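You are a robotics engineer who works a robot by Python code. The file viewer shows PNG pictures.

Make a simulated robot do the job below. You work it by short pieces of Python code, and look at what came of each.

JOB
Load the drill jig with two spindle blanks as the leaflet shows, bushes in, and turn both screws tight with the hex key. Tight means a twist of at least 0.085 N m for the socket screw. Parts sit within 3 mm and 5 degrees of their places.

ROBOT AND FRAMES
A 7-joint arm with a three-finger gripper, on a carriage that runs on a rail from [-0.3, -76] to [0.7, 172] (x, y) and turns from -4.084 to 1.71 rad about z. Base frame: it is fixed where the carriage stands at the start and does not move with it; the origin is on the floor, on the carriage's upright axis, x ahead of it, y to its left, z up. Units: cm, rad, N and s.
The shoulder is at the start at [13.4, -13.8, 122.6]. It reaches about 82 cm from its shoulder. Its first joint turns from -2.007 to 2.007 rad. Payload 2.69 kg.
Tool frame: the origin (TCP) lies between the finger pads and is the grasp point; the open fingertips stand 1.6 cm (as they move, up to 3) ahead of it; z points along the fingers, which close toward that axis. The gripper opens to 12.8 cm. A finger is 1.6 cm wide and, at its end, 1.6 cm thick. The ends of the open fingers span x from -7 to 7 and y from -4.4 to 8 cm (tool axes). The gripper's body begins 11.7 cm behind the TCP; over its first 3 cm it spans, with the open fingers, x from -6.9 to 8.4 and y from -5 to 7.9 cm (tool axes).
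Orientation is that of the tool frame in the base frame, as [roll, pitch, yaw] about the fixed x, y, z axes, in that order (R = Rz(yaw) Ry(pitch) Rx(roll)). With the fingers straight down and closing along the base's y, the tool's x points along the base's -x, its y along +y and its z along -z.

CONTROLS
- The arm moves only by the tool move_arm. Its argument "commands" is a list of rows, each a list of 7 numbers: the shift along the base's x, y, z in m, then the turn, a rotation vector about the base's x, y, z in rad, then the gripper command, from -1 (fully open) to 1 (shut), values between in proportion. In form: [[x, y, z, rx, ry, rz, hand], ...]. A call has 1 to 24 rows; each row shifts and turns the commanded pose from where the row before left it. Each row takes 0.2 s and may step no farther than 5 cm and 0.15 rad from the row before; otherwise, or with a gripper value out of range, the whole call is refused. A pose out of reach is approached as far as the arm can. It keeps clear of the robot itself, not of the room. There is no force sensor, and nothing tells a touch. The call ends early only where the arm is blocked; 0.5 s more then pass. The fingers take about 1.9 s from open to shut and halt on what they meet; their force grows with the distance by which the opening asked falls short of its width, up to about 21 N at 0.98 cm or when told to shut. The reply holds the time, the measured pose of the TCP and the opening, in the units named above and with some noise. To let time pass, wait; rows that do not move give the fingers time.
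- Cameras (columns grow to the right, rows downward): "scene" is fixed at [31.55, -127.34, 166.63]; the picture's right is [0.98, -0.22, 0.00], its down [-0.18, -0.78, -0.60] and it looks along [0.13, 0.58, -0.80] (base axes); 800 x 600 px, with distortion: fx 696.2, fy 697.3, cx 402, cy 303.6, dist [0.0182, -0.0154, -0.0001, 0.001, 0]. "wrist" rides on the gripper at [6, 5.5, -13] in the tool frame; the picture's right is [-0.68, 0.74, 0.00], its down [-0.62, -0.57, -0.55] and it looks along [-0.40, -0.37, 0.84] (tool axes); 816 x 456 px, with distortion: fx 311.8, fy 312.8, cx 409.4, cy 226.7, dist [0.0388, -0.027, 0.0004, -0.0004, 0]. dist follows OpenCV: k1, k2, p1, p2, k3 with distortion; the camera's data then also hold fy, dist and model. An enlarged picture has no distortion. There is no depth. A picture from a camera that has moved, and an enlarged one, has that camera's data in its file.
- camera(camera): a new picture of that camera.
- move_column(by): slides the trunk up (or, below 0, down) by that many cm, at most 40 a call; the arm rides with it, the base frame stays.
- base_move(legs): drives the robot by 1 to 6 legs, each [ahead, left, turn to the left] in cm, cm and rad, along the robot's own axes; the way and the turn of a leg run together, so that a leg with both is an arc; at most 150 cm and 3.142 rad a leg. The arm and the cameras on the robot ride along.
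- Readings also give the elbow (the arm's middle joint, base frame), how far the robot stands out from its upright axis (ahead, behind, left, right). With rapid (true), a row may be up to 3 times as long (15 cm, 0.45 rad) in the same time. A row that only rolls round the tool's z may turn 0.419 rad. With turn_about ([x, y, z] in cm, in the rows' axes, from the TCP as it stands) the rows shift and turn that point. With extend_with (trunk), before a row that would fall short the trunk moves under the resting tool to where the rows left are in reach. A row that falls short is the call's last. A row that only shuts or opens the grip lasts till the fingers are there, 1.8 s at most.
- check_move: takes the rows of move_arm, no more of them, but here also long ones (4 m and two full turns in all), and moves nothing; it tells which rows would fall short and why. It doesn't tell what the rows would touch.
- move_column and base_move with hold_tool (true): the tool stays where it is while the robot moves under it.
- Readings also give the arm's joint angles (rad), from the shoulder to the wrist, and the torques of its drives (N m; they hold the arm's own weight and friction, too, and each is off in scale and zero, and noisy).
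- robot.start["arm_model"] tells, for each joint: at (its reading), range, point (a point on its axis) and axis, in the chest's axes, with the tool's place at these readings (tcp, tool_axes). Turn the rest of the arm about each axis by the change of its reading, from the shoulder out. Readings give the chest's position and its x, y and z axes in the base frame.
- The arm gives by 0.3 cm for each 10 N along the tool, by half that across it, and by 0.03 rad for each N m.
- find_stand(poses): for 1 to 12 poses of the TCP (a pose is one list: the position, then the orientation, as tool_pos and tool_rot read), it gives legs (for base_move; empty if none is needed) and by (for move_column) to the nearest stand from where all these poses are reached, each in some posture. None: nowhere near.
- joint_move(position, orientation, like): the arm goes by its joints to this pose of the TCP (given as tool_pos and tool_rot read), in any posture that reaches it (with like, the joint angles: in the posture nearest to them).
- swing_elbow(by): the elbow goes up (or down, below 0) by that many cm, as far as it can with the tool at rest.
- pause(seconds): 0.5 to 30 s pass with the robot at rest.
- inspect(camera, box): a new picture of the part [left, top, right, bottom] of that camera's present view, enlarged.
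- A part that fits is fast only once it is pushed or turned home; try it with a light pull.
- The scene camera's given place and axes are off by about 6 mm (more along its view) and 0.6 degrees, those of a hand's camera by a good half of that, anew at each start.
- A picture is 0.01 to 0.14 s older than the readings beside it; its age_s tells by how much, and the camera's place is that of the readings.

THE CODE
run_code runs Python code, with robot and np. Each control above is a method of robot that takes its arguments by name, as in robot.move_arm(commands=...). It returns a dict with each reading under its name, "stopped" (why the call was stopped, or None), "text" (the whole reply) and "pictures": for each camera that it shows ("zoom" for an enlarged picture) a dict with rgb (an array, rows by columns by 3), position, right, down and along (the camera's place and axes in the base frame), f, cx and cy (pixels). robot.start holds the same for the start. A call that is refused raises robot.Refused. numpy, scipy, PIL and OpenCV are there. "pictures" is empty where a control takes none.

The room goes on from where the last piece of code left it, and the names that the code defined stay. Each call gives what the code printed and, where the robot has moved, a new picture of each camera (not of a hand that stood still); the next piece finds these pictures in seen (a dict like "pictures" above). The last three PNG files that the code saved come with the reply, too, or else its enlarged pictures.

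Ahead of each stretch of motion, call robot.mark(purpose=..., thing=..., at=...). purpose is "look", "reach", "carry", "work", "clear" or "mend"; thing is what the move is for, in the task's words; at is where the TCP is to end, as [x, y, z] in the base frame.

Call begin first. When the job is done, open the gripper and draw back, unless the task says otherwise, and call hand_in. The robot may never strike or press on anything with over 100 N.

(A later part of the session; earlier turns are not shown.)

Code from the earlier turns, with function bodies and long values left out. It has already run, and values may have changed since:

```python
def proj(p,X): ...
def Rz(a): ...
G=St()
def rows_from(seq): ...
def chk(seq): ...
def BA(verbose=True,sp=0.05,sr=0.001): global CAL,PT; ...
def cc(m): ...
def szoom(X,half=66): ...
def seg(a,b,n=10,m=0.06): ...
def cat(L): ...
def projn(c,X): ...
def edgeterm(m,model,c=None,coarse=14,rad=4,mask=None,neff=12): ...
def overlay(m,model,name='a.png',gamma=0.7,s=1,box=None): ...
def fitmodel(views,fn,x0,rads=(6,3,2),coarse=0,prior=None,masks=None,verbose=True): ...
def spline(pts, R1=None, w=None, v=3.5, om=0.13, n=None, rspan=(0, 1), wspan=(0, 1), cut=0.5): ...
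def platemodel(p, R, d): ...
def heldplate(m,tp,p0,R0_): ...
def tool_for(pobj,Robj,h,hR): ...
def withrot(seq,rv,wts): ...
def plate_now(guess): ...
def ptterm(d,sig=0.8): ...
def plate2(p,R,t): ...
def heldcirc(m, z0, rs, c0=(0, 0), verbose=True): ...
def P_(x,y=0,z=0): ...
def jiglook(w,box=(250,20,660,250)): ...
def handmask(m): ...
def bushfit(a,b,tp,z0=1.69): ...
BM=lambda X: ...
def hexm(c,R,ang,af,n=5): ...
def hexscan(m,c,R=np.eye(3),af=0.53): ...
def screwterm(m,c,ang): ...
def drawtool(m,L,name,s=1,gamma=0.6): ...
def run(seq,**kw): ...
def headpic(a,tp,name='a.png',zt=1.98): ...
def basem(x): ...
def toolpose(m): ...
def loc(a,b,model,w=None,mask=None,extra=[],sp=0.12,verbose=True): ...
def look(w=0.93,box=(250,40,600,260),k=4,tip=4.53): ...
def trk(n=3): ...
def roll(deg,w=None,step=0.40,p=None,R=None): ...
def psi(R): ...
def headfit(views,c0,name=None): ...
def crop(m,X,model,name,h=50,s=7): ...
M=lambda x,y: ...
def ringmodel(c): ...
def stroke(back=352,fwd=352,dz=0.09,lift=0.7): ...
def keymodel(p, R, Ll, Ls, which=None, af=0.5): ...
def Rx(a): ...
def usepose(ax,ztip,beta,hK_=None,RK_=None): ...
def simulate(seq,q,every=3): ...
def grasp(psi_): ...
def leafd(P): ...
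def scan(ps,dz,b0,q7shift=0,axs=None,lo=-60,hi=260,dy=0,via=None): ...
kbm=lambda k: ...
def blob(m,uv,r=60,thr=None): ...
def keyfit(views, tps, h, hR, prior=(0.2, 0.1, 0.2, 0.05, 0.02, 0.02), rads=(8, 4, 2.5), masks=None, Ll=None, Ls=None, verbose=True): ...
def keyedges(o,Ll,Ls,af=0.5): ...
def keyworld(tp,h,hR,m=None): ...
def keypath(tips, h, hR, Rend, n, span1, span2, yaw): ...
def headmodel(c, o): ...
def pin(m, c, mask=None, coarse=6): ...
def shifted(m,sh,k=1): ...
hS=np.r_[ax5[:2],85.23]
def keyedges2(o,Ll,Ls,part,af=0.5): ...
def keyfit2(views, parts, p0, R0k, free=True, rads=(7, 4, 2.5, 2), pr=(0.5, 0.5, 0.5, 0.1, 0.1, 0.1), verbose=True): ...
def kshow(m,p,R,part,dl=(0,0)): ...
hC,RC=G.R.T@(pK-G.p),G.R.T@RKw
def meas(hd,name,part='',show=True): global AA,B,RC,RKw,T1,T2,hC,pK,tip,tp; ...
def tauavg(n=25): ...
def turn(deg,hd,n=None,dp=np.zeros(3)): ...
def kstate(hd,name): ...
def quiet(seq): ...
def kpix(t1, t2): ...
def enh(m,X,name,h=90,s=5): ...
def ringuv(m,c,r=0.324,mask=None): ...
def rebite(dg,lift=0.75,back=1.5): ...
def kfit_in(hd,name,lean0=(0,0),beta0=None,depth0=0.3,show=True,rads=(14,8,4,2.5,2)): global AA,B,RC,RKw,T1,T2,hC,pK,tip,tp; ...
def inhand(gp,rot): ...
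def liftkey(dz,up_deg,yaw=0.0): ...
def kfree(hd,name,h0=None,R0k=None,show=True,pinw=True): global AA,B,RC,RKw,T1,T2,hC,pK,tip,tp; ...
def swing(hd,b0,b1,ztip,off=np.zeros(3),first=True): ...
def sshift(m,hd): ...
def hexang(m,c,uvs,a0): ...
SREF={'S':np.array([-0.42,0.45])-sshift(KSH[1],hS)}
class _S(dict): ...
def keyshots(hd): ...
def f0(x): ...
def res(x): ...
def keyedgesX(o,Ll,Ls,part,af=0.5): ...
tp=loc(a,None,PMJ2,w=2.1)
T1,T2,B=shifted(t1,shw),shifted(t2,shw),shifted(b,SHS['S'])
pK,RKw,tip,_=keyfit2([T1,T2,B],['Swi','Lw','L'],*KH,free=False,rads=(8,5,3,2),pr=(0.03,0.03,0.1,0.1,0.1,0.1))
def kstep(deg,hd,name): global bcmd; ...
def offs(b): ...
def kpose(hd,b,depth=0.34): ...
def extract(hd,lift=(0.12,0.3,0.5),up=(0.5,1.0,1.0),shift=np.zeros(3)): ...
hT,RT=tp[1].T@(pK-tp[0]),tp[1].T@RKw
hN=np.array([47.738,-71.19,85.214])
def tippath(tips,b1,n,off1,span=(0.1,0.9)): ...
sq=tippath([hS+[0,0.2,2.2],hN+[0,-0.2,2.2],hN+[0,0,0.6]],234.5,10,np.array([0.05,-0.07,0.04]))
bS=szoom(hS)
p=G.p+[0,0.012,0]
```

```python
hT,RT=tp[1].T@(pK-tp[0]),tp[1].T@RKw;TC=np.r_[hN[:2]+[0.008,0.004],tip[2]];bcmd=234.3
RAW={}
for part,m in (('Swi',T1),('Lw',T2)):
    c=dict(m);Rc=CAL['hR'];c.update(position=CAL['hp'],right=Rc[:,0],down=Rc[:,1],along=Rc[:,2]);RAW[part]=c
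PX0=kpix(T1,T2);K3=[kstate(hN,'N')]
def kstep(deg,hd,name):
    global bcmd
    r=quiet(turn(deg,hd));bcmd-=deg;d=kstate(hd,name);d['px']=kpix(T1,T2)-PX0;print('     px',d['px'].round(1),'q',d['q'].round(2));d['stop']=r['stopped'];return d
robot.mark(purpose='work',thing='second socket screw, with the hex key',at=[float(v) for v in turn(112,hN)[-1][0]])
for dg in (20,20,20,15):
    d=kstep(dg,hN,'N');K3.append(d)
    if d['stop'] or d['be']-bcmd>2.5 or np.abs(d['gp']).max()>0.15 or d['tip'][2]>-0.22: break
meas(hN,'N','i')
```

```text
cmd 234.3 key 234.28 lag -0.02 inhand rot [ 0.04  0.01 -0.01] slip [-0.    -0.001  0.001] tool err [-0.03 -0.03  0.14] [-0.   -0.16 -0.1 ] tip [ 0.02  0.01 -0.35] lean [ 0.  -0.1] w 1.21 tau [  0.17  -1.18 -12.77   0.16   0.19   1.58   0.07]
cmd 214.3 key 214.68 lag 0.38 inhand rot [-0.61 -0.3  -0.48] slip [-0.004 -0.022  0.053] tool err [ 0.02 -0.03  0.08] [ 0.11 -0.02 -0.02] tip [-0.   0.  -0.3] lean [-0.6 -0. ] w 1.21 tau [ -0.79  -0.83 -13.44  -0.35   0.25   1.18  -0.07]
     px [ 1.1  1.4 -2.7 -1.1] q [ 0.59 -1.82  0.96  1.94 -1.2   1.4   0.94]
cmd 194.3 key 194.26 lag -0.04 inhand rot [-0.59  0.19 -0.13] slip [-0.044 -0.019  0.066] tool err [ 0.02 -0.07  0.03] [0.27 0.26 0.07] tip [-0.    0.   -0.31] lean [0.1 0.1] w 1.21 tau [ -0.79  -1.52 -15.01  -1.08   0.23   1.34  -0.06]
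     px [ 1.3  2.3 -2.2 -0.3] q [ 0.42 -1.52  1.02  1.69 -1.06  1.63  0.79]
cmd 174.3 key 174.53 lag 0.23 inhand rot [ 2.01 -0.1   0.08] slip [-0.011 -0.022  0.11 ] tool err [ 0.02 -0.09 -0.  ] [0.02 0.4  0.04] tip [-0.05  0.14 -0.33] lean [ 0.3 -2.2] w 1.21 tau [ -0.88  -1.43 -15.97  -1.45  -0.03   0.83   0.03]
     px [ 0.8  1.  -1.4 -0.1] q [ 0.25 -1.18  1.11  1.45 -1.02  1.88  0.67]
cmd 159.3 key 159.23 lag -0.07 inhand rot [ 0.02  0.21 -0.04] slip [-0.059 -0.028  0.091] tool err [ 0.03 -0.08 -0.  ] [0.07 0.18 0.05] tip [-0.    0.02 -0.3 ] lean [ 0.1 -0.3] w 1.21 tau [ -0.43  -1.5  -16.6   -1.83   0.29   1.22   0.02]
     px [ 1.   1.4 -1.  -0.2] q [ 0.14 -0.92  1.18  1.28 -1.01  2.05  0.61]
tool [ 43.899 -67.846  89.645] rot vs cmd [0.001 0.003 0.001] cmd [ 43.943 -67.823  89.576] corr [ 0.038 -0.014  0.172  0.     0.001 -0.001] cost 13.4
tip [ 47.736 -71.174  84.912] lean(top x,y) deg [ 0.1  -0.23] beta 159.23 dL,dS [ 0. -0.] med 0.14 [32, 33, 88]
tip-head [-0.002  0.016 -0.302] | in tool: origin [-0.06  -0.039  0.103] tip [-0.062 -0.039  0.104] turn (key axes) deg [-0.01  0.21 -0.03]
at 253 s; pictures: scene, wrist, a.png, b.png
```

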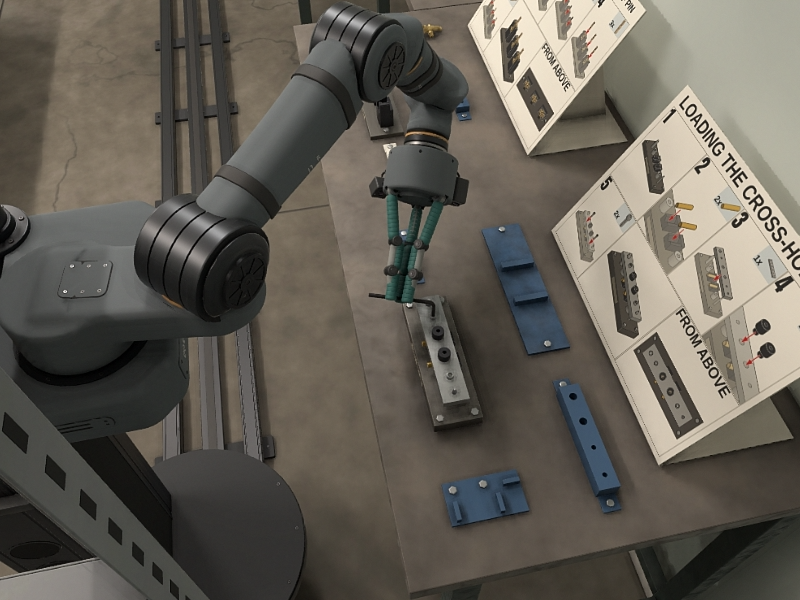

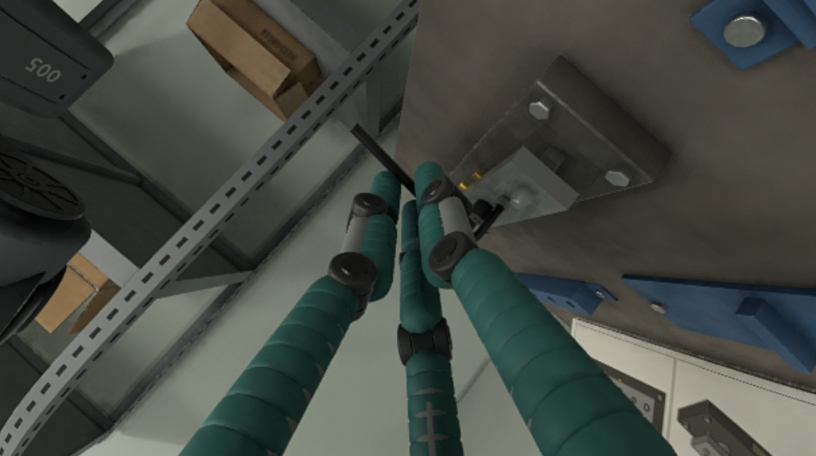

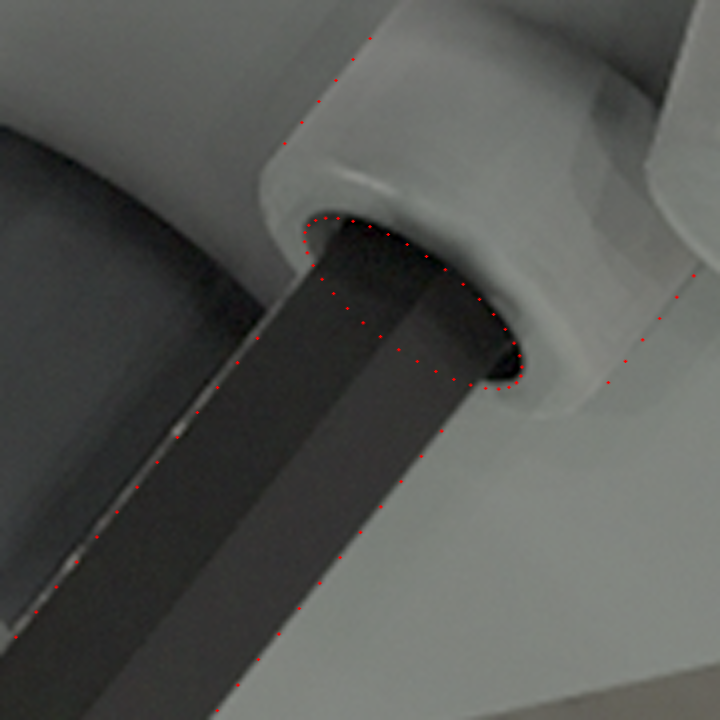

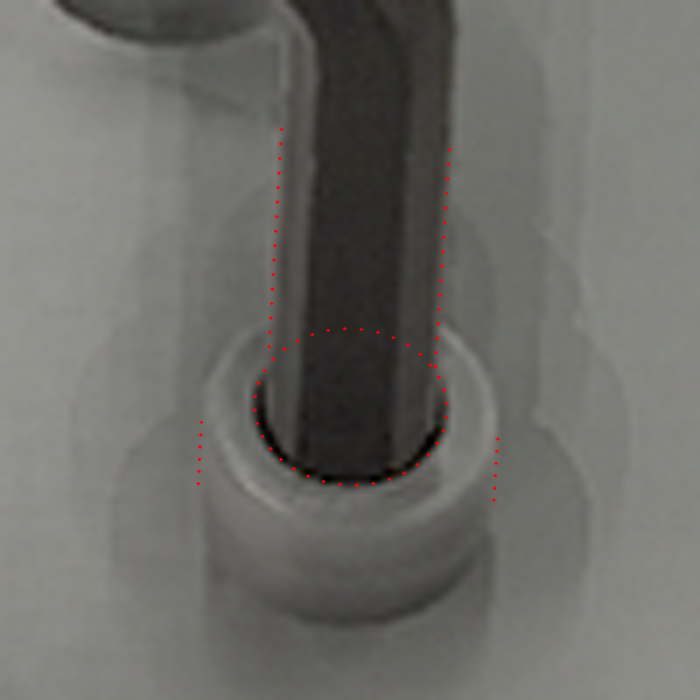

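```python
print(robot.check_move(commands=rows_from(turn(44,hN)))['text'])
for dg in (15,10,10,8):
    d=kstep(dg,hN,'N');K3.append(d)
    if d['stop'] or d['be']-bcmd>2.5 or np.abs(d['px']).max()>9 or d['tip'][2]>-0.22: break
meas(hN,'N','i')
```

```text
every row is in reach
cmd 144.3 key 144.31 lag 0.01 inhand rot [-0.21  0.17 -0.15] slip [-0.044 -0.027  0.079] tool err [ 0.01 -0.08  0.01] [0.24 0.11 0.09] tip [ 0.01  0.01 -0.3 ] lean [ 0.  -0.1] w 1.21 tau [ -1.1   -1.88 -17.37  -2.31   0.58   1.     0.01]
     px [ 1.5  2.1 -1.3 -0.1] q [ 0.03 -0.65  1.24  1.11 -1.04  2.24  0.54]
cmd 134.3 key 134.15 lag -0.15 inhand rot [-0.46  0.24 -0.04] slip [-0.043 -0.025  0.066] tool err [ 0.03 -0.05  0.01] [-0.11  0.05 -0.  ] tip [-0.  -0.  -0.3] lean [0.2 0.3] w 1.21 tau [ -0.91  -1.43 -18.3   -2.49   0.3    0.75   0.03]
     px [ 2.   2.8 -0.4 -0.7] q [-0.06 -0.46  1.3   0.98 -1.09  2.39  0.48]
cmd 124.3 key 124.96 lag 0.66 inhand rot [ 0.62 -0.27 -0.15] slip [-0.005 -0.016  0.073] tool err [ 0.05 -0.09  0.08] [ 0.06 -0.24  0.31] tip [ 0.04  0.09 -0.32] lean [-1.  -0.4] w 1.21 tau [ -0.87  -1.74 -17.89  -2.65   0.62   0.99   0.08]
     px [ 0.3  1.  -1.8 -0.6] q [-0.13 -0.28  1.34  0.86 -1.14  2.54  0.41]
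cmd 116.3 key 116.81 lag 0.51 inhand rot [ 0.68 -0.34  0.07] slip [-0.019 -0.023  0.097] tool err [ 0.   -0.1  -0.01] [0.3  0.26 0.08] tip [ 0.05  0.08 -0.32] lean [-0.5 -0.8] w 1.21 tau [ -1.79  -1.13 -18.07  -2.9    0.62   1.07   0.03]
     px [0.6 1.8 0.1 0.1] q [-0.22 -0.09  1.4   0.72 -1.3   2.77  0.24]
tool [ 47.209 -66.153  89.653] rot vs cmd [0.005 0.005 0.002] cmd [ 47.258 -66.133  89.564] corr [-0.033 -0.015  0.039  0.001  0.002 -0.002] cost 14.6
tip [ 47.785 -71.116  84.895] lean(top x,y) deg [-0.4  -0.72] beta 116.81 dL,dS [ 0. -0.] med 0.18 [32, 38, 73]
tip-head [ 0.047  0.074 -0.319] | in tool: origin [-0.017 -0.003  0.073] tip [-0.012  0.015  0.043] turn (key axes) deg [ 0.61 -0.33  0.07]
at 256 s; pictures: scene, wrist, a.png, b.png
```

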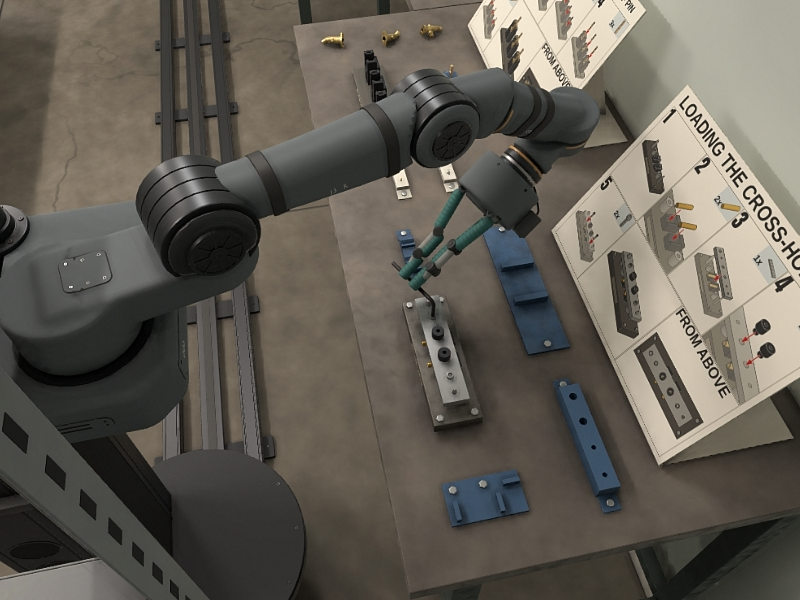

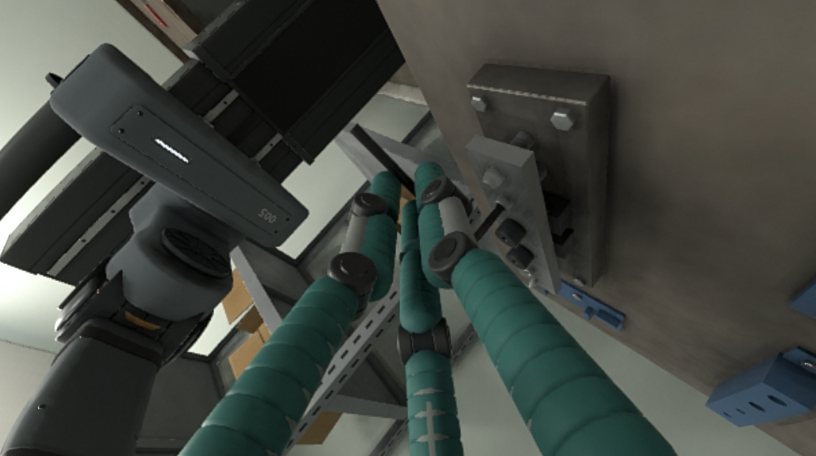

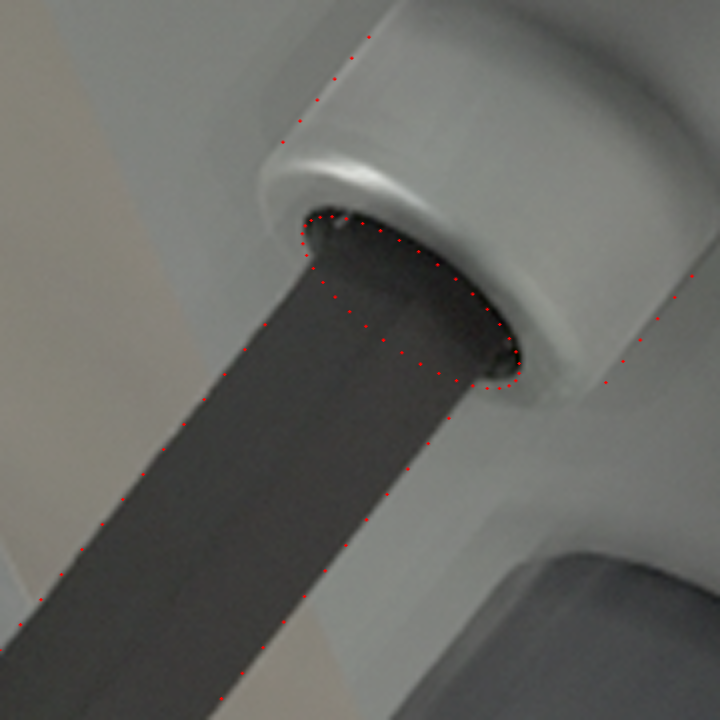

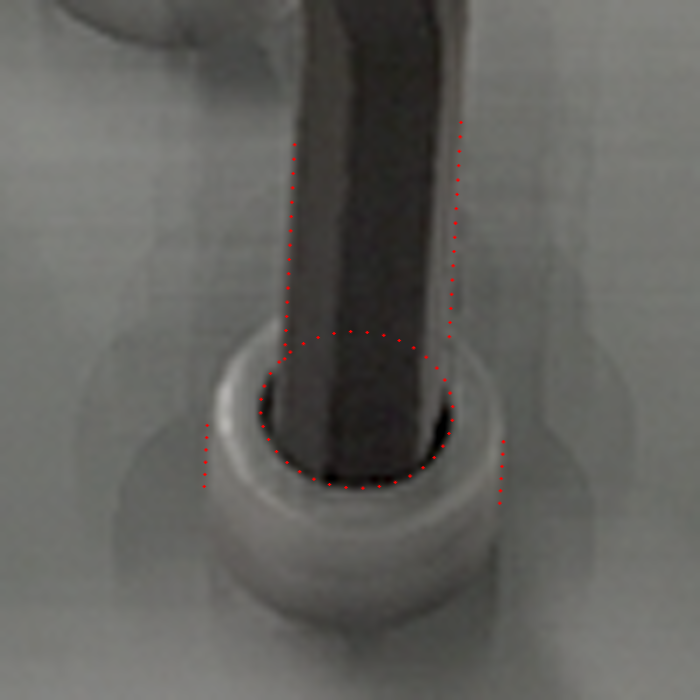

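```python
def extract(back,lift=(0.0,0.12,0.3,0.55),up=(0,0.5,1.0,1.0),shift=np.zeros(3)):
    out=[]
    for dz,u in zip(lift,up):
        p,R=liftkey(dz,u);Y=Rz(np.radians(back));out.append((TC+Y@(p-TC)+shift,Y@R,0.0))
    return out
sq=extract(4.5)
robot.mark(purpose='work',thing='hex key, new bite in the second socket screw',at=[float(v) for v in usepose(hN,84.9,np.radians(242),hT,RT)[0]])
r=run(sq)
kfree(hN,'N')
```

```text
t 257.2 pos [ 46.86 -66.07  90.05] cmd [ 46.821 -66.118  90.115] drot [ 0.004 -0.     0.004] w 1.21 stopped None
  q [-0.271 -0.077  1.326  0.848 -1.213  2.606  0.347] tau [ -0.47  -0.84 -16.79  -2.42   0.14   0.8    0.01] elbow [47.86, -61.76, 115.28] chest [-0.26, -75.72, 111.64]
tool [ 46.887 -66.073  90.219] rot vs cmd [0.006 0.003 0.005] cmd [ 46.821 -66.118  90.115] corr [-0.037 -0.033  0.041  0.002  0.001 -0.   ] cost 12.9
  head shift px [ 1.06 -1.48] n 38 med 0.13
tip [ 47.764 -71.18   85.543] lean(top x,y) deg [1.31 1.22] beta 120.87 dL,dS [0. 0.] med 0.14 [47, 32, 89]
tip-head [0.026 0.01  0.329] grip point in tool [-0.117  0.267  2.234] turn from first grip (tool axes) deg [ 1.9  -2.1   0.08]
at 257 s; pictures: scene, wrist, a.png, b.png, c.png
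```

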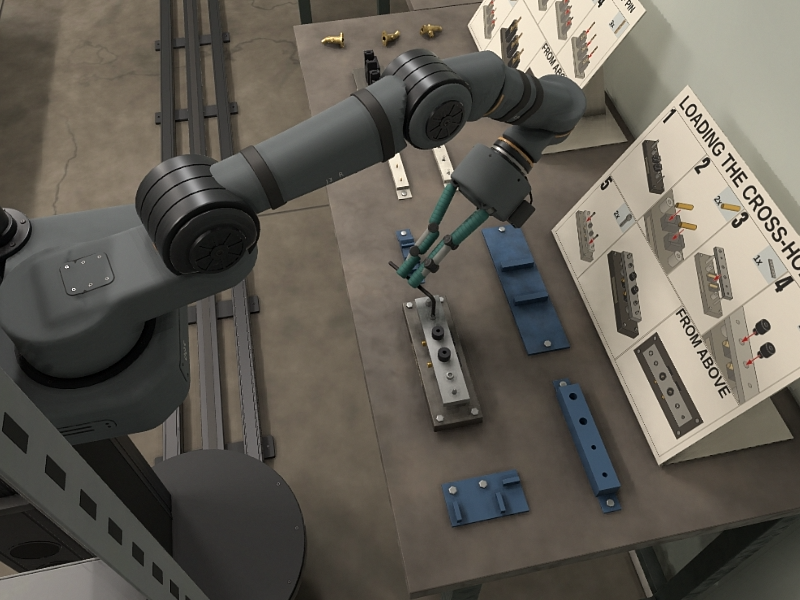

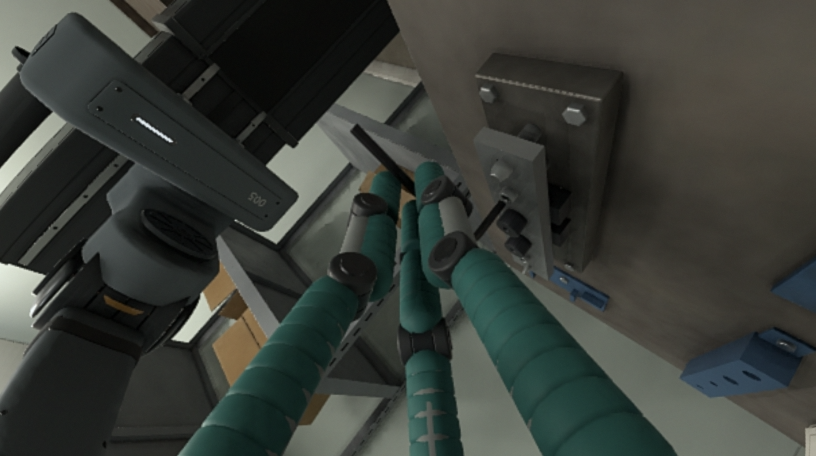

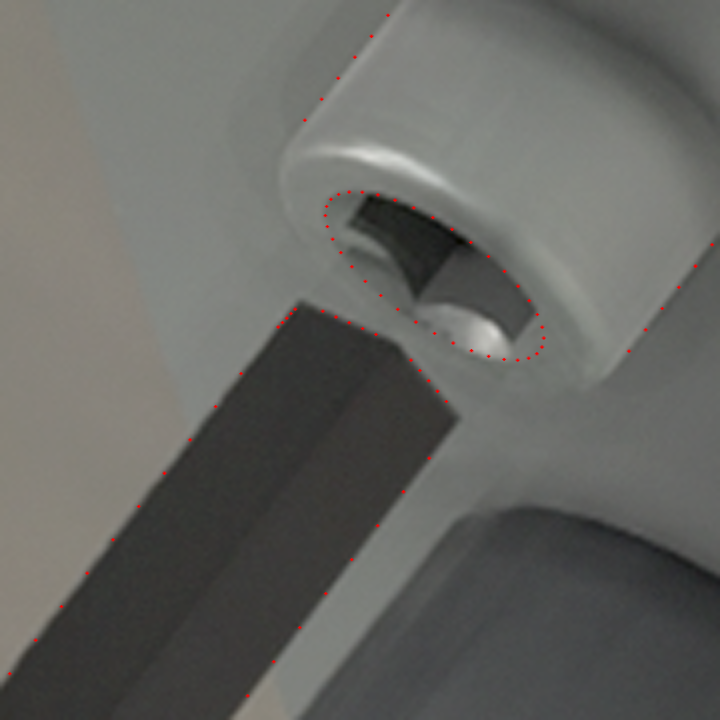

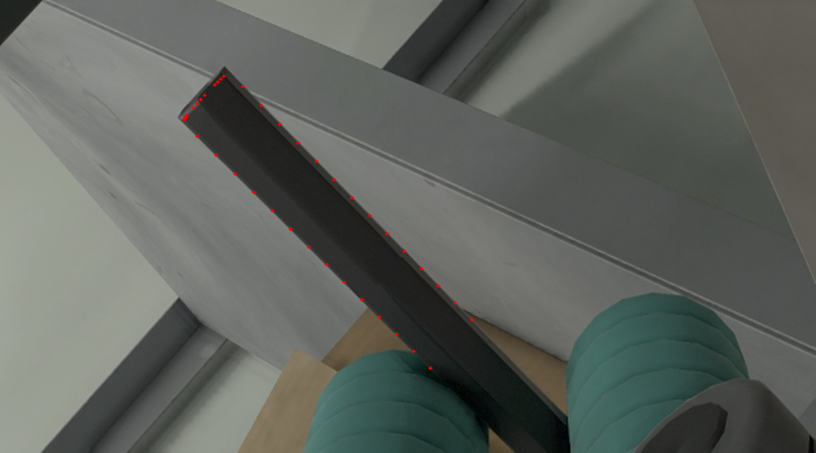

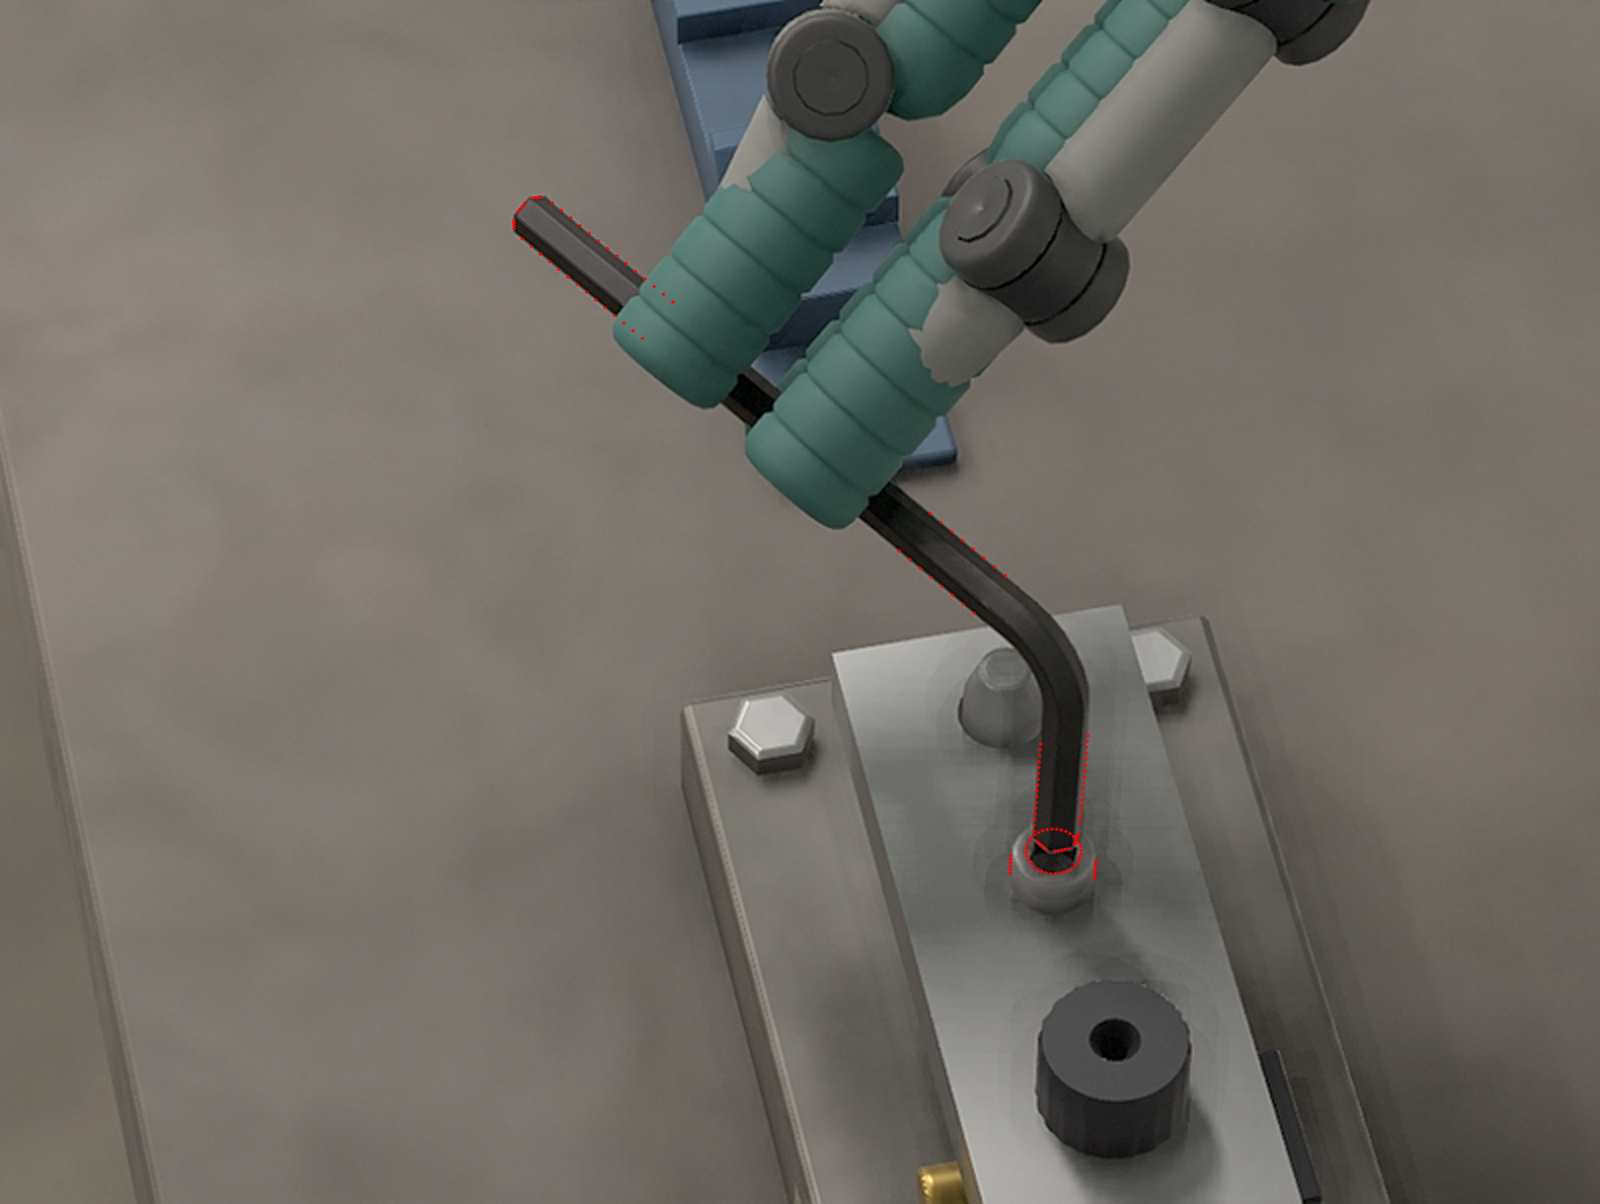

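```python
uv=proj(cc(T1),hN+[0,0,0.3]).astype(int)-90
aN=hexang(T1,hN,(np.array([(348,228),(414,302),(514,339)])+0.5)/4-0.5+uv,3)
aN=(aN+30)%60-30;b1=240+aN-1.0;print(b1)
sq=swing(hN,120.9,b1,hN[2]+0.55,np.array([0.13,-0.06,0.02]));chk(sq)
```

```text
hex 5.264692308280714 [0.292 0.035] [-0.14 -0.37  0.83 -0.12 -0.62  0.53]
244.2646923082807
every row is in reach
at 257 s; pictures: scene, wrist
```

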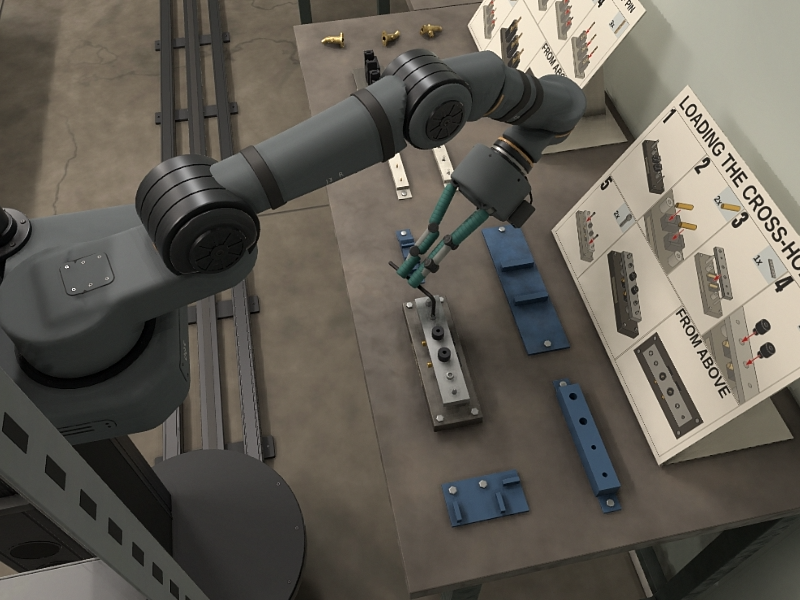

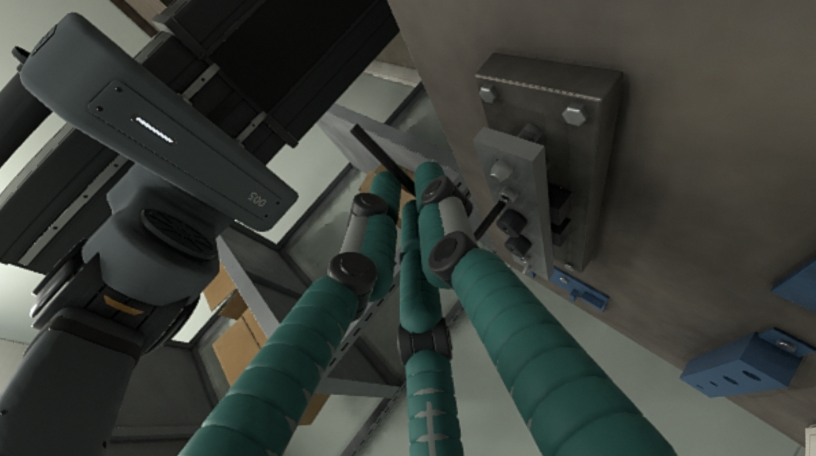

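```python
hN=np.array([47.738,-71.19,85.185])
sq=swing(hN,120.9,242.0,hN[2]+0.55,np.array([0.13,-0.05,0.02]))
r=run(sq)
kfree(hN,'N')
crop(B,hN+[0,0,0.8],cat([headmodel(hN,B['position']),kshow(B,pK,RKw,'LS')]),'b.png',h=80,s=5)
```

```text
t 261.0 pos [ 43.92 -74.52  90.35] cmd [ 43.913 -74.524  90.403] drot [0.004 0.    0.006] w 1.21 stopped None
  q [ 0.468 -1.866  0.834  2.581 -1.688  1.112  1.56 ] tau [ -0.43  -1.15 -10.06   1.59   0.57   1.79   0.08] elbow [23.92, -59.49, 128.2] chest [-0.08, -75.92, 111.58]
tool [ 43.945 -74.693  90.413] rot vs cmd [ 0.005 -0.001  0.004] cmd [ 43.913 -74.524  90.403] corr [ 0.075 -0.105  0.148  0.001  0.001 -0.001] cost 8.6
  head shift px [-0.39  1.85] n 42 med 0.24
tip [ 47.723 -71.304  85.686] lean(top x,y) deg [0.07 0.11] beta 241.46 dL,dS [0. 0.] med 0.15 [47, 36, 64]
tip-head [-0.015 -0.114  0.501] grip point in tool [-0.088  0.314  2.181] turn from first grip (tool axes) deg [-0.   -1.62  0.13]
at 261 s; pictures: scene, wrist, a.png, c.png, b.png
```

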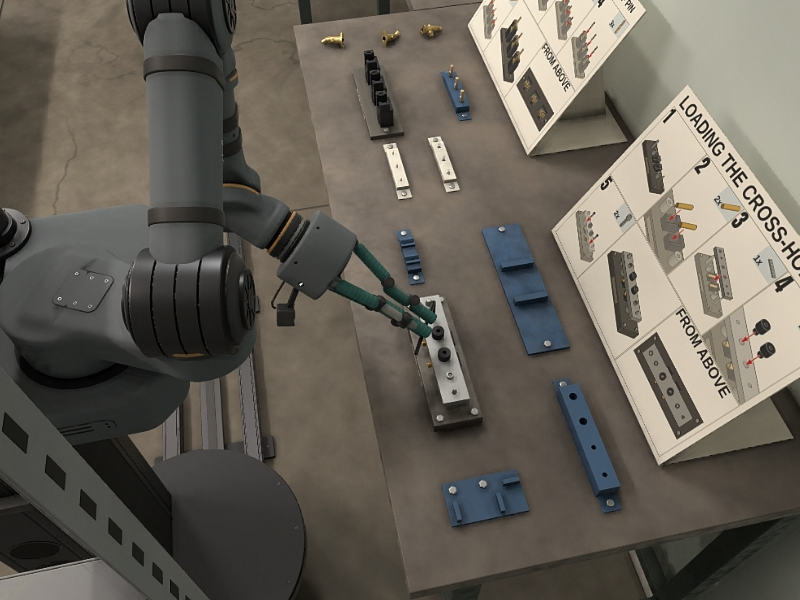

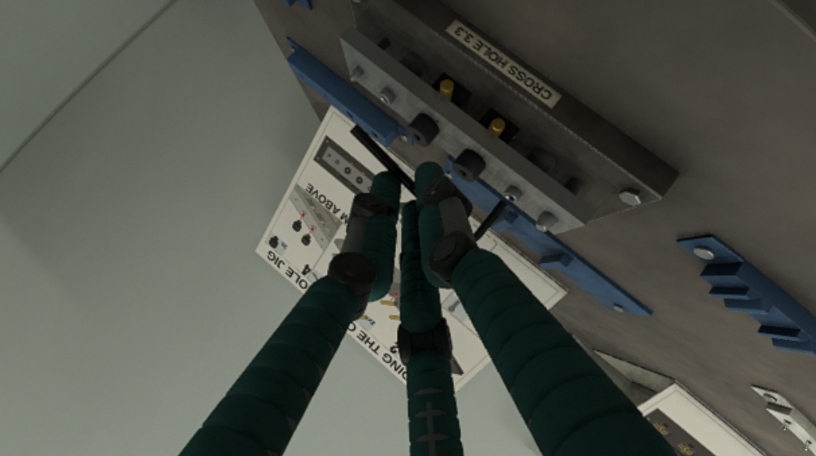

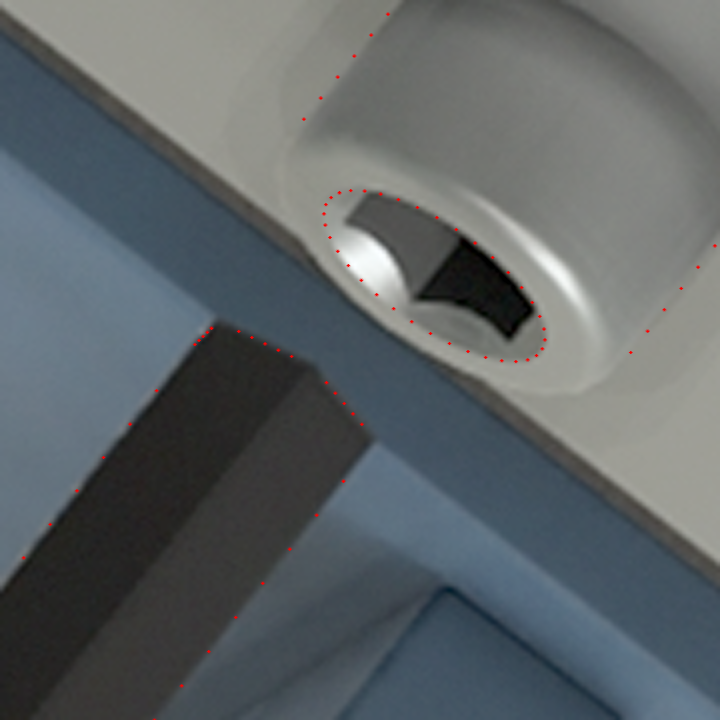

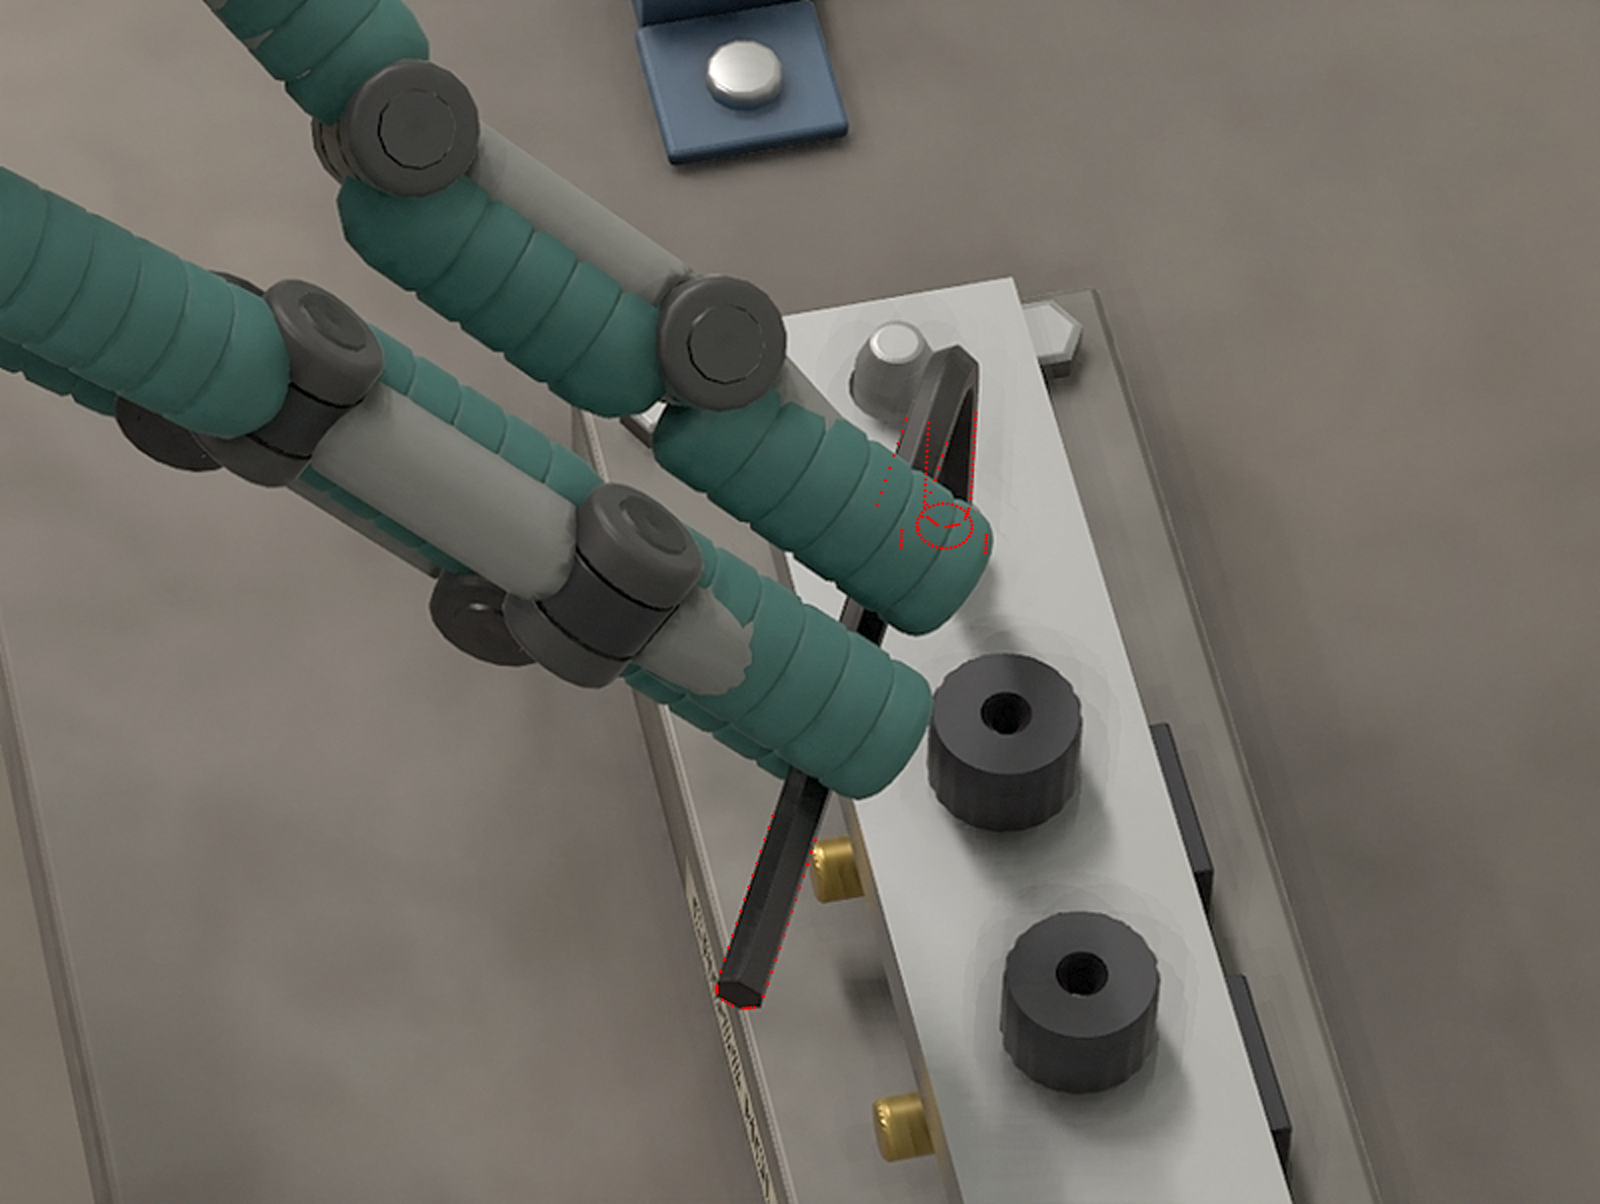

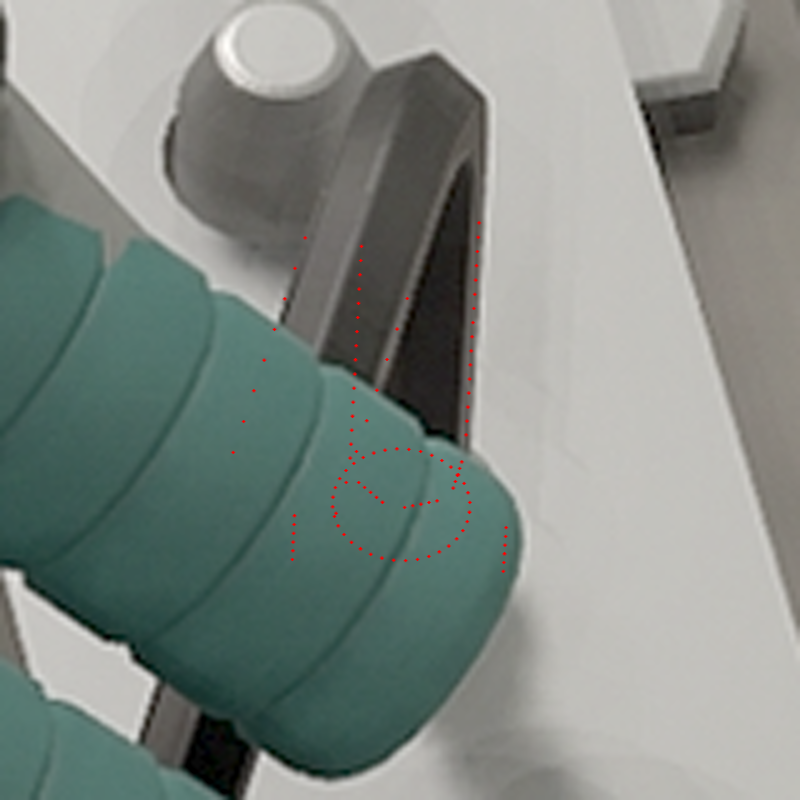

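```python
hT,RT=tp[1].T@(pK-tp[0]),tp[1].T@RKw
p,R=usepose(hN,hN[2]+0.14,np.radians(242.7),hC,RC);sq=[(p+[0,0,0.18],R,0.0),(p,R,0.0)];chk(sq)
r=run(sq)
kfree(hN,'N')
crop(B,hN+[0,0,0.8],cat([headmodel(hN,B['position']),kshow(B,pK,RKw,'LS')]),'b.png',h=80,s=5)
```

```text
every row is in reach
t 261.8 pos [ 43.99 -74.56  90.  ] cmd [ 43.994 -74.5    90.031] drot [-0.002 -0.001 -0.002] w 1.21 stopped None
  q [ 0.489 -1.883  0.85   2.578 -1.716  1.117  1.573] tau [ -0.83  -0.7  -10.09   1.5    0.61   1.66   0.  ] elbow [23.93, -59.39, 128.05] chest [-0.31, -75.71, 111.52]
tool [ 44.084 -74.652  90.101] rot vs cmd [0.    0.001 0.   ] cmd [ 43.994 -74.5    90.031] corr [ 0.088 -0.131  0.051  0.001  0.    -0.002] cost 7.6
  head shift px [-0.53  1.8 ] n 32 med 0.22
tip [ 47.776 -71.205  85.364] lean(top x,y) deg [0.04 0.28] beta 242.73 dL,dS [-0. -0.] med 0.15 [47, 38, 64]
tip-head [ 0.038 -0.015  0.179] grip point in tool [-0.08   0.315  2.179] turn from first grip (tool axes) deg [ 0.1  -1.84  0.02]
at 262 s; pictures: scene, wrist, a.png, c.png, b.png
```

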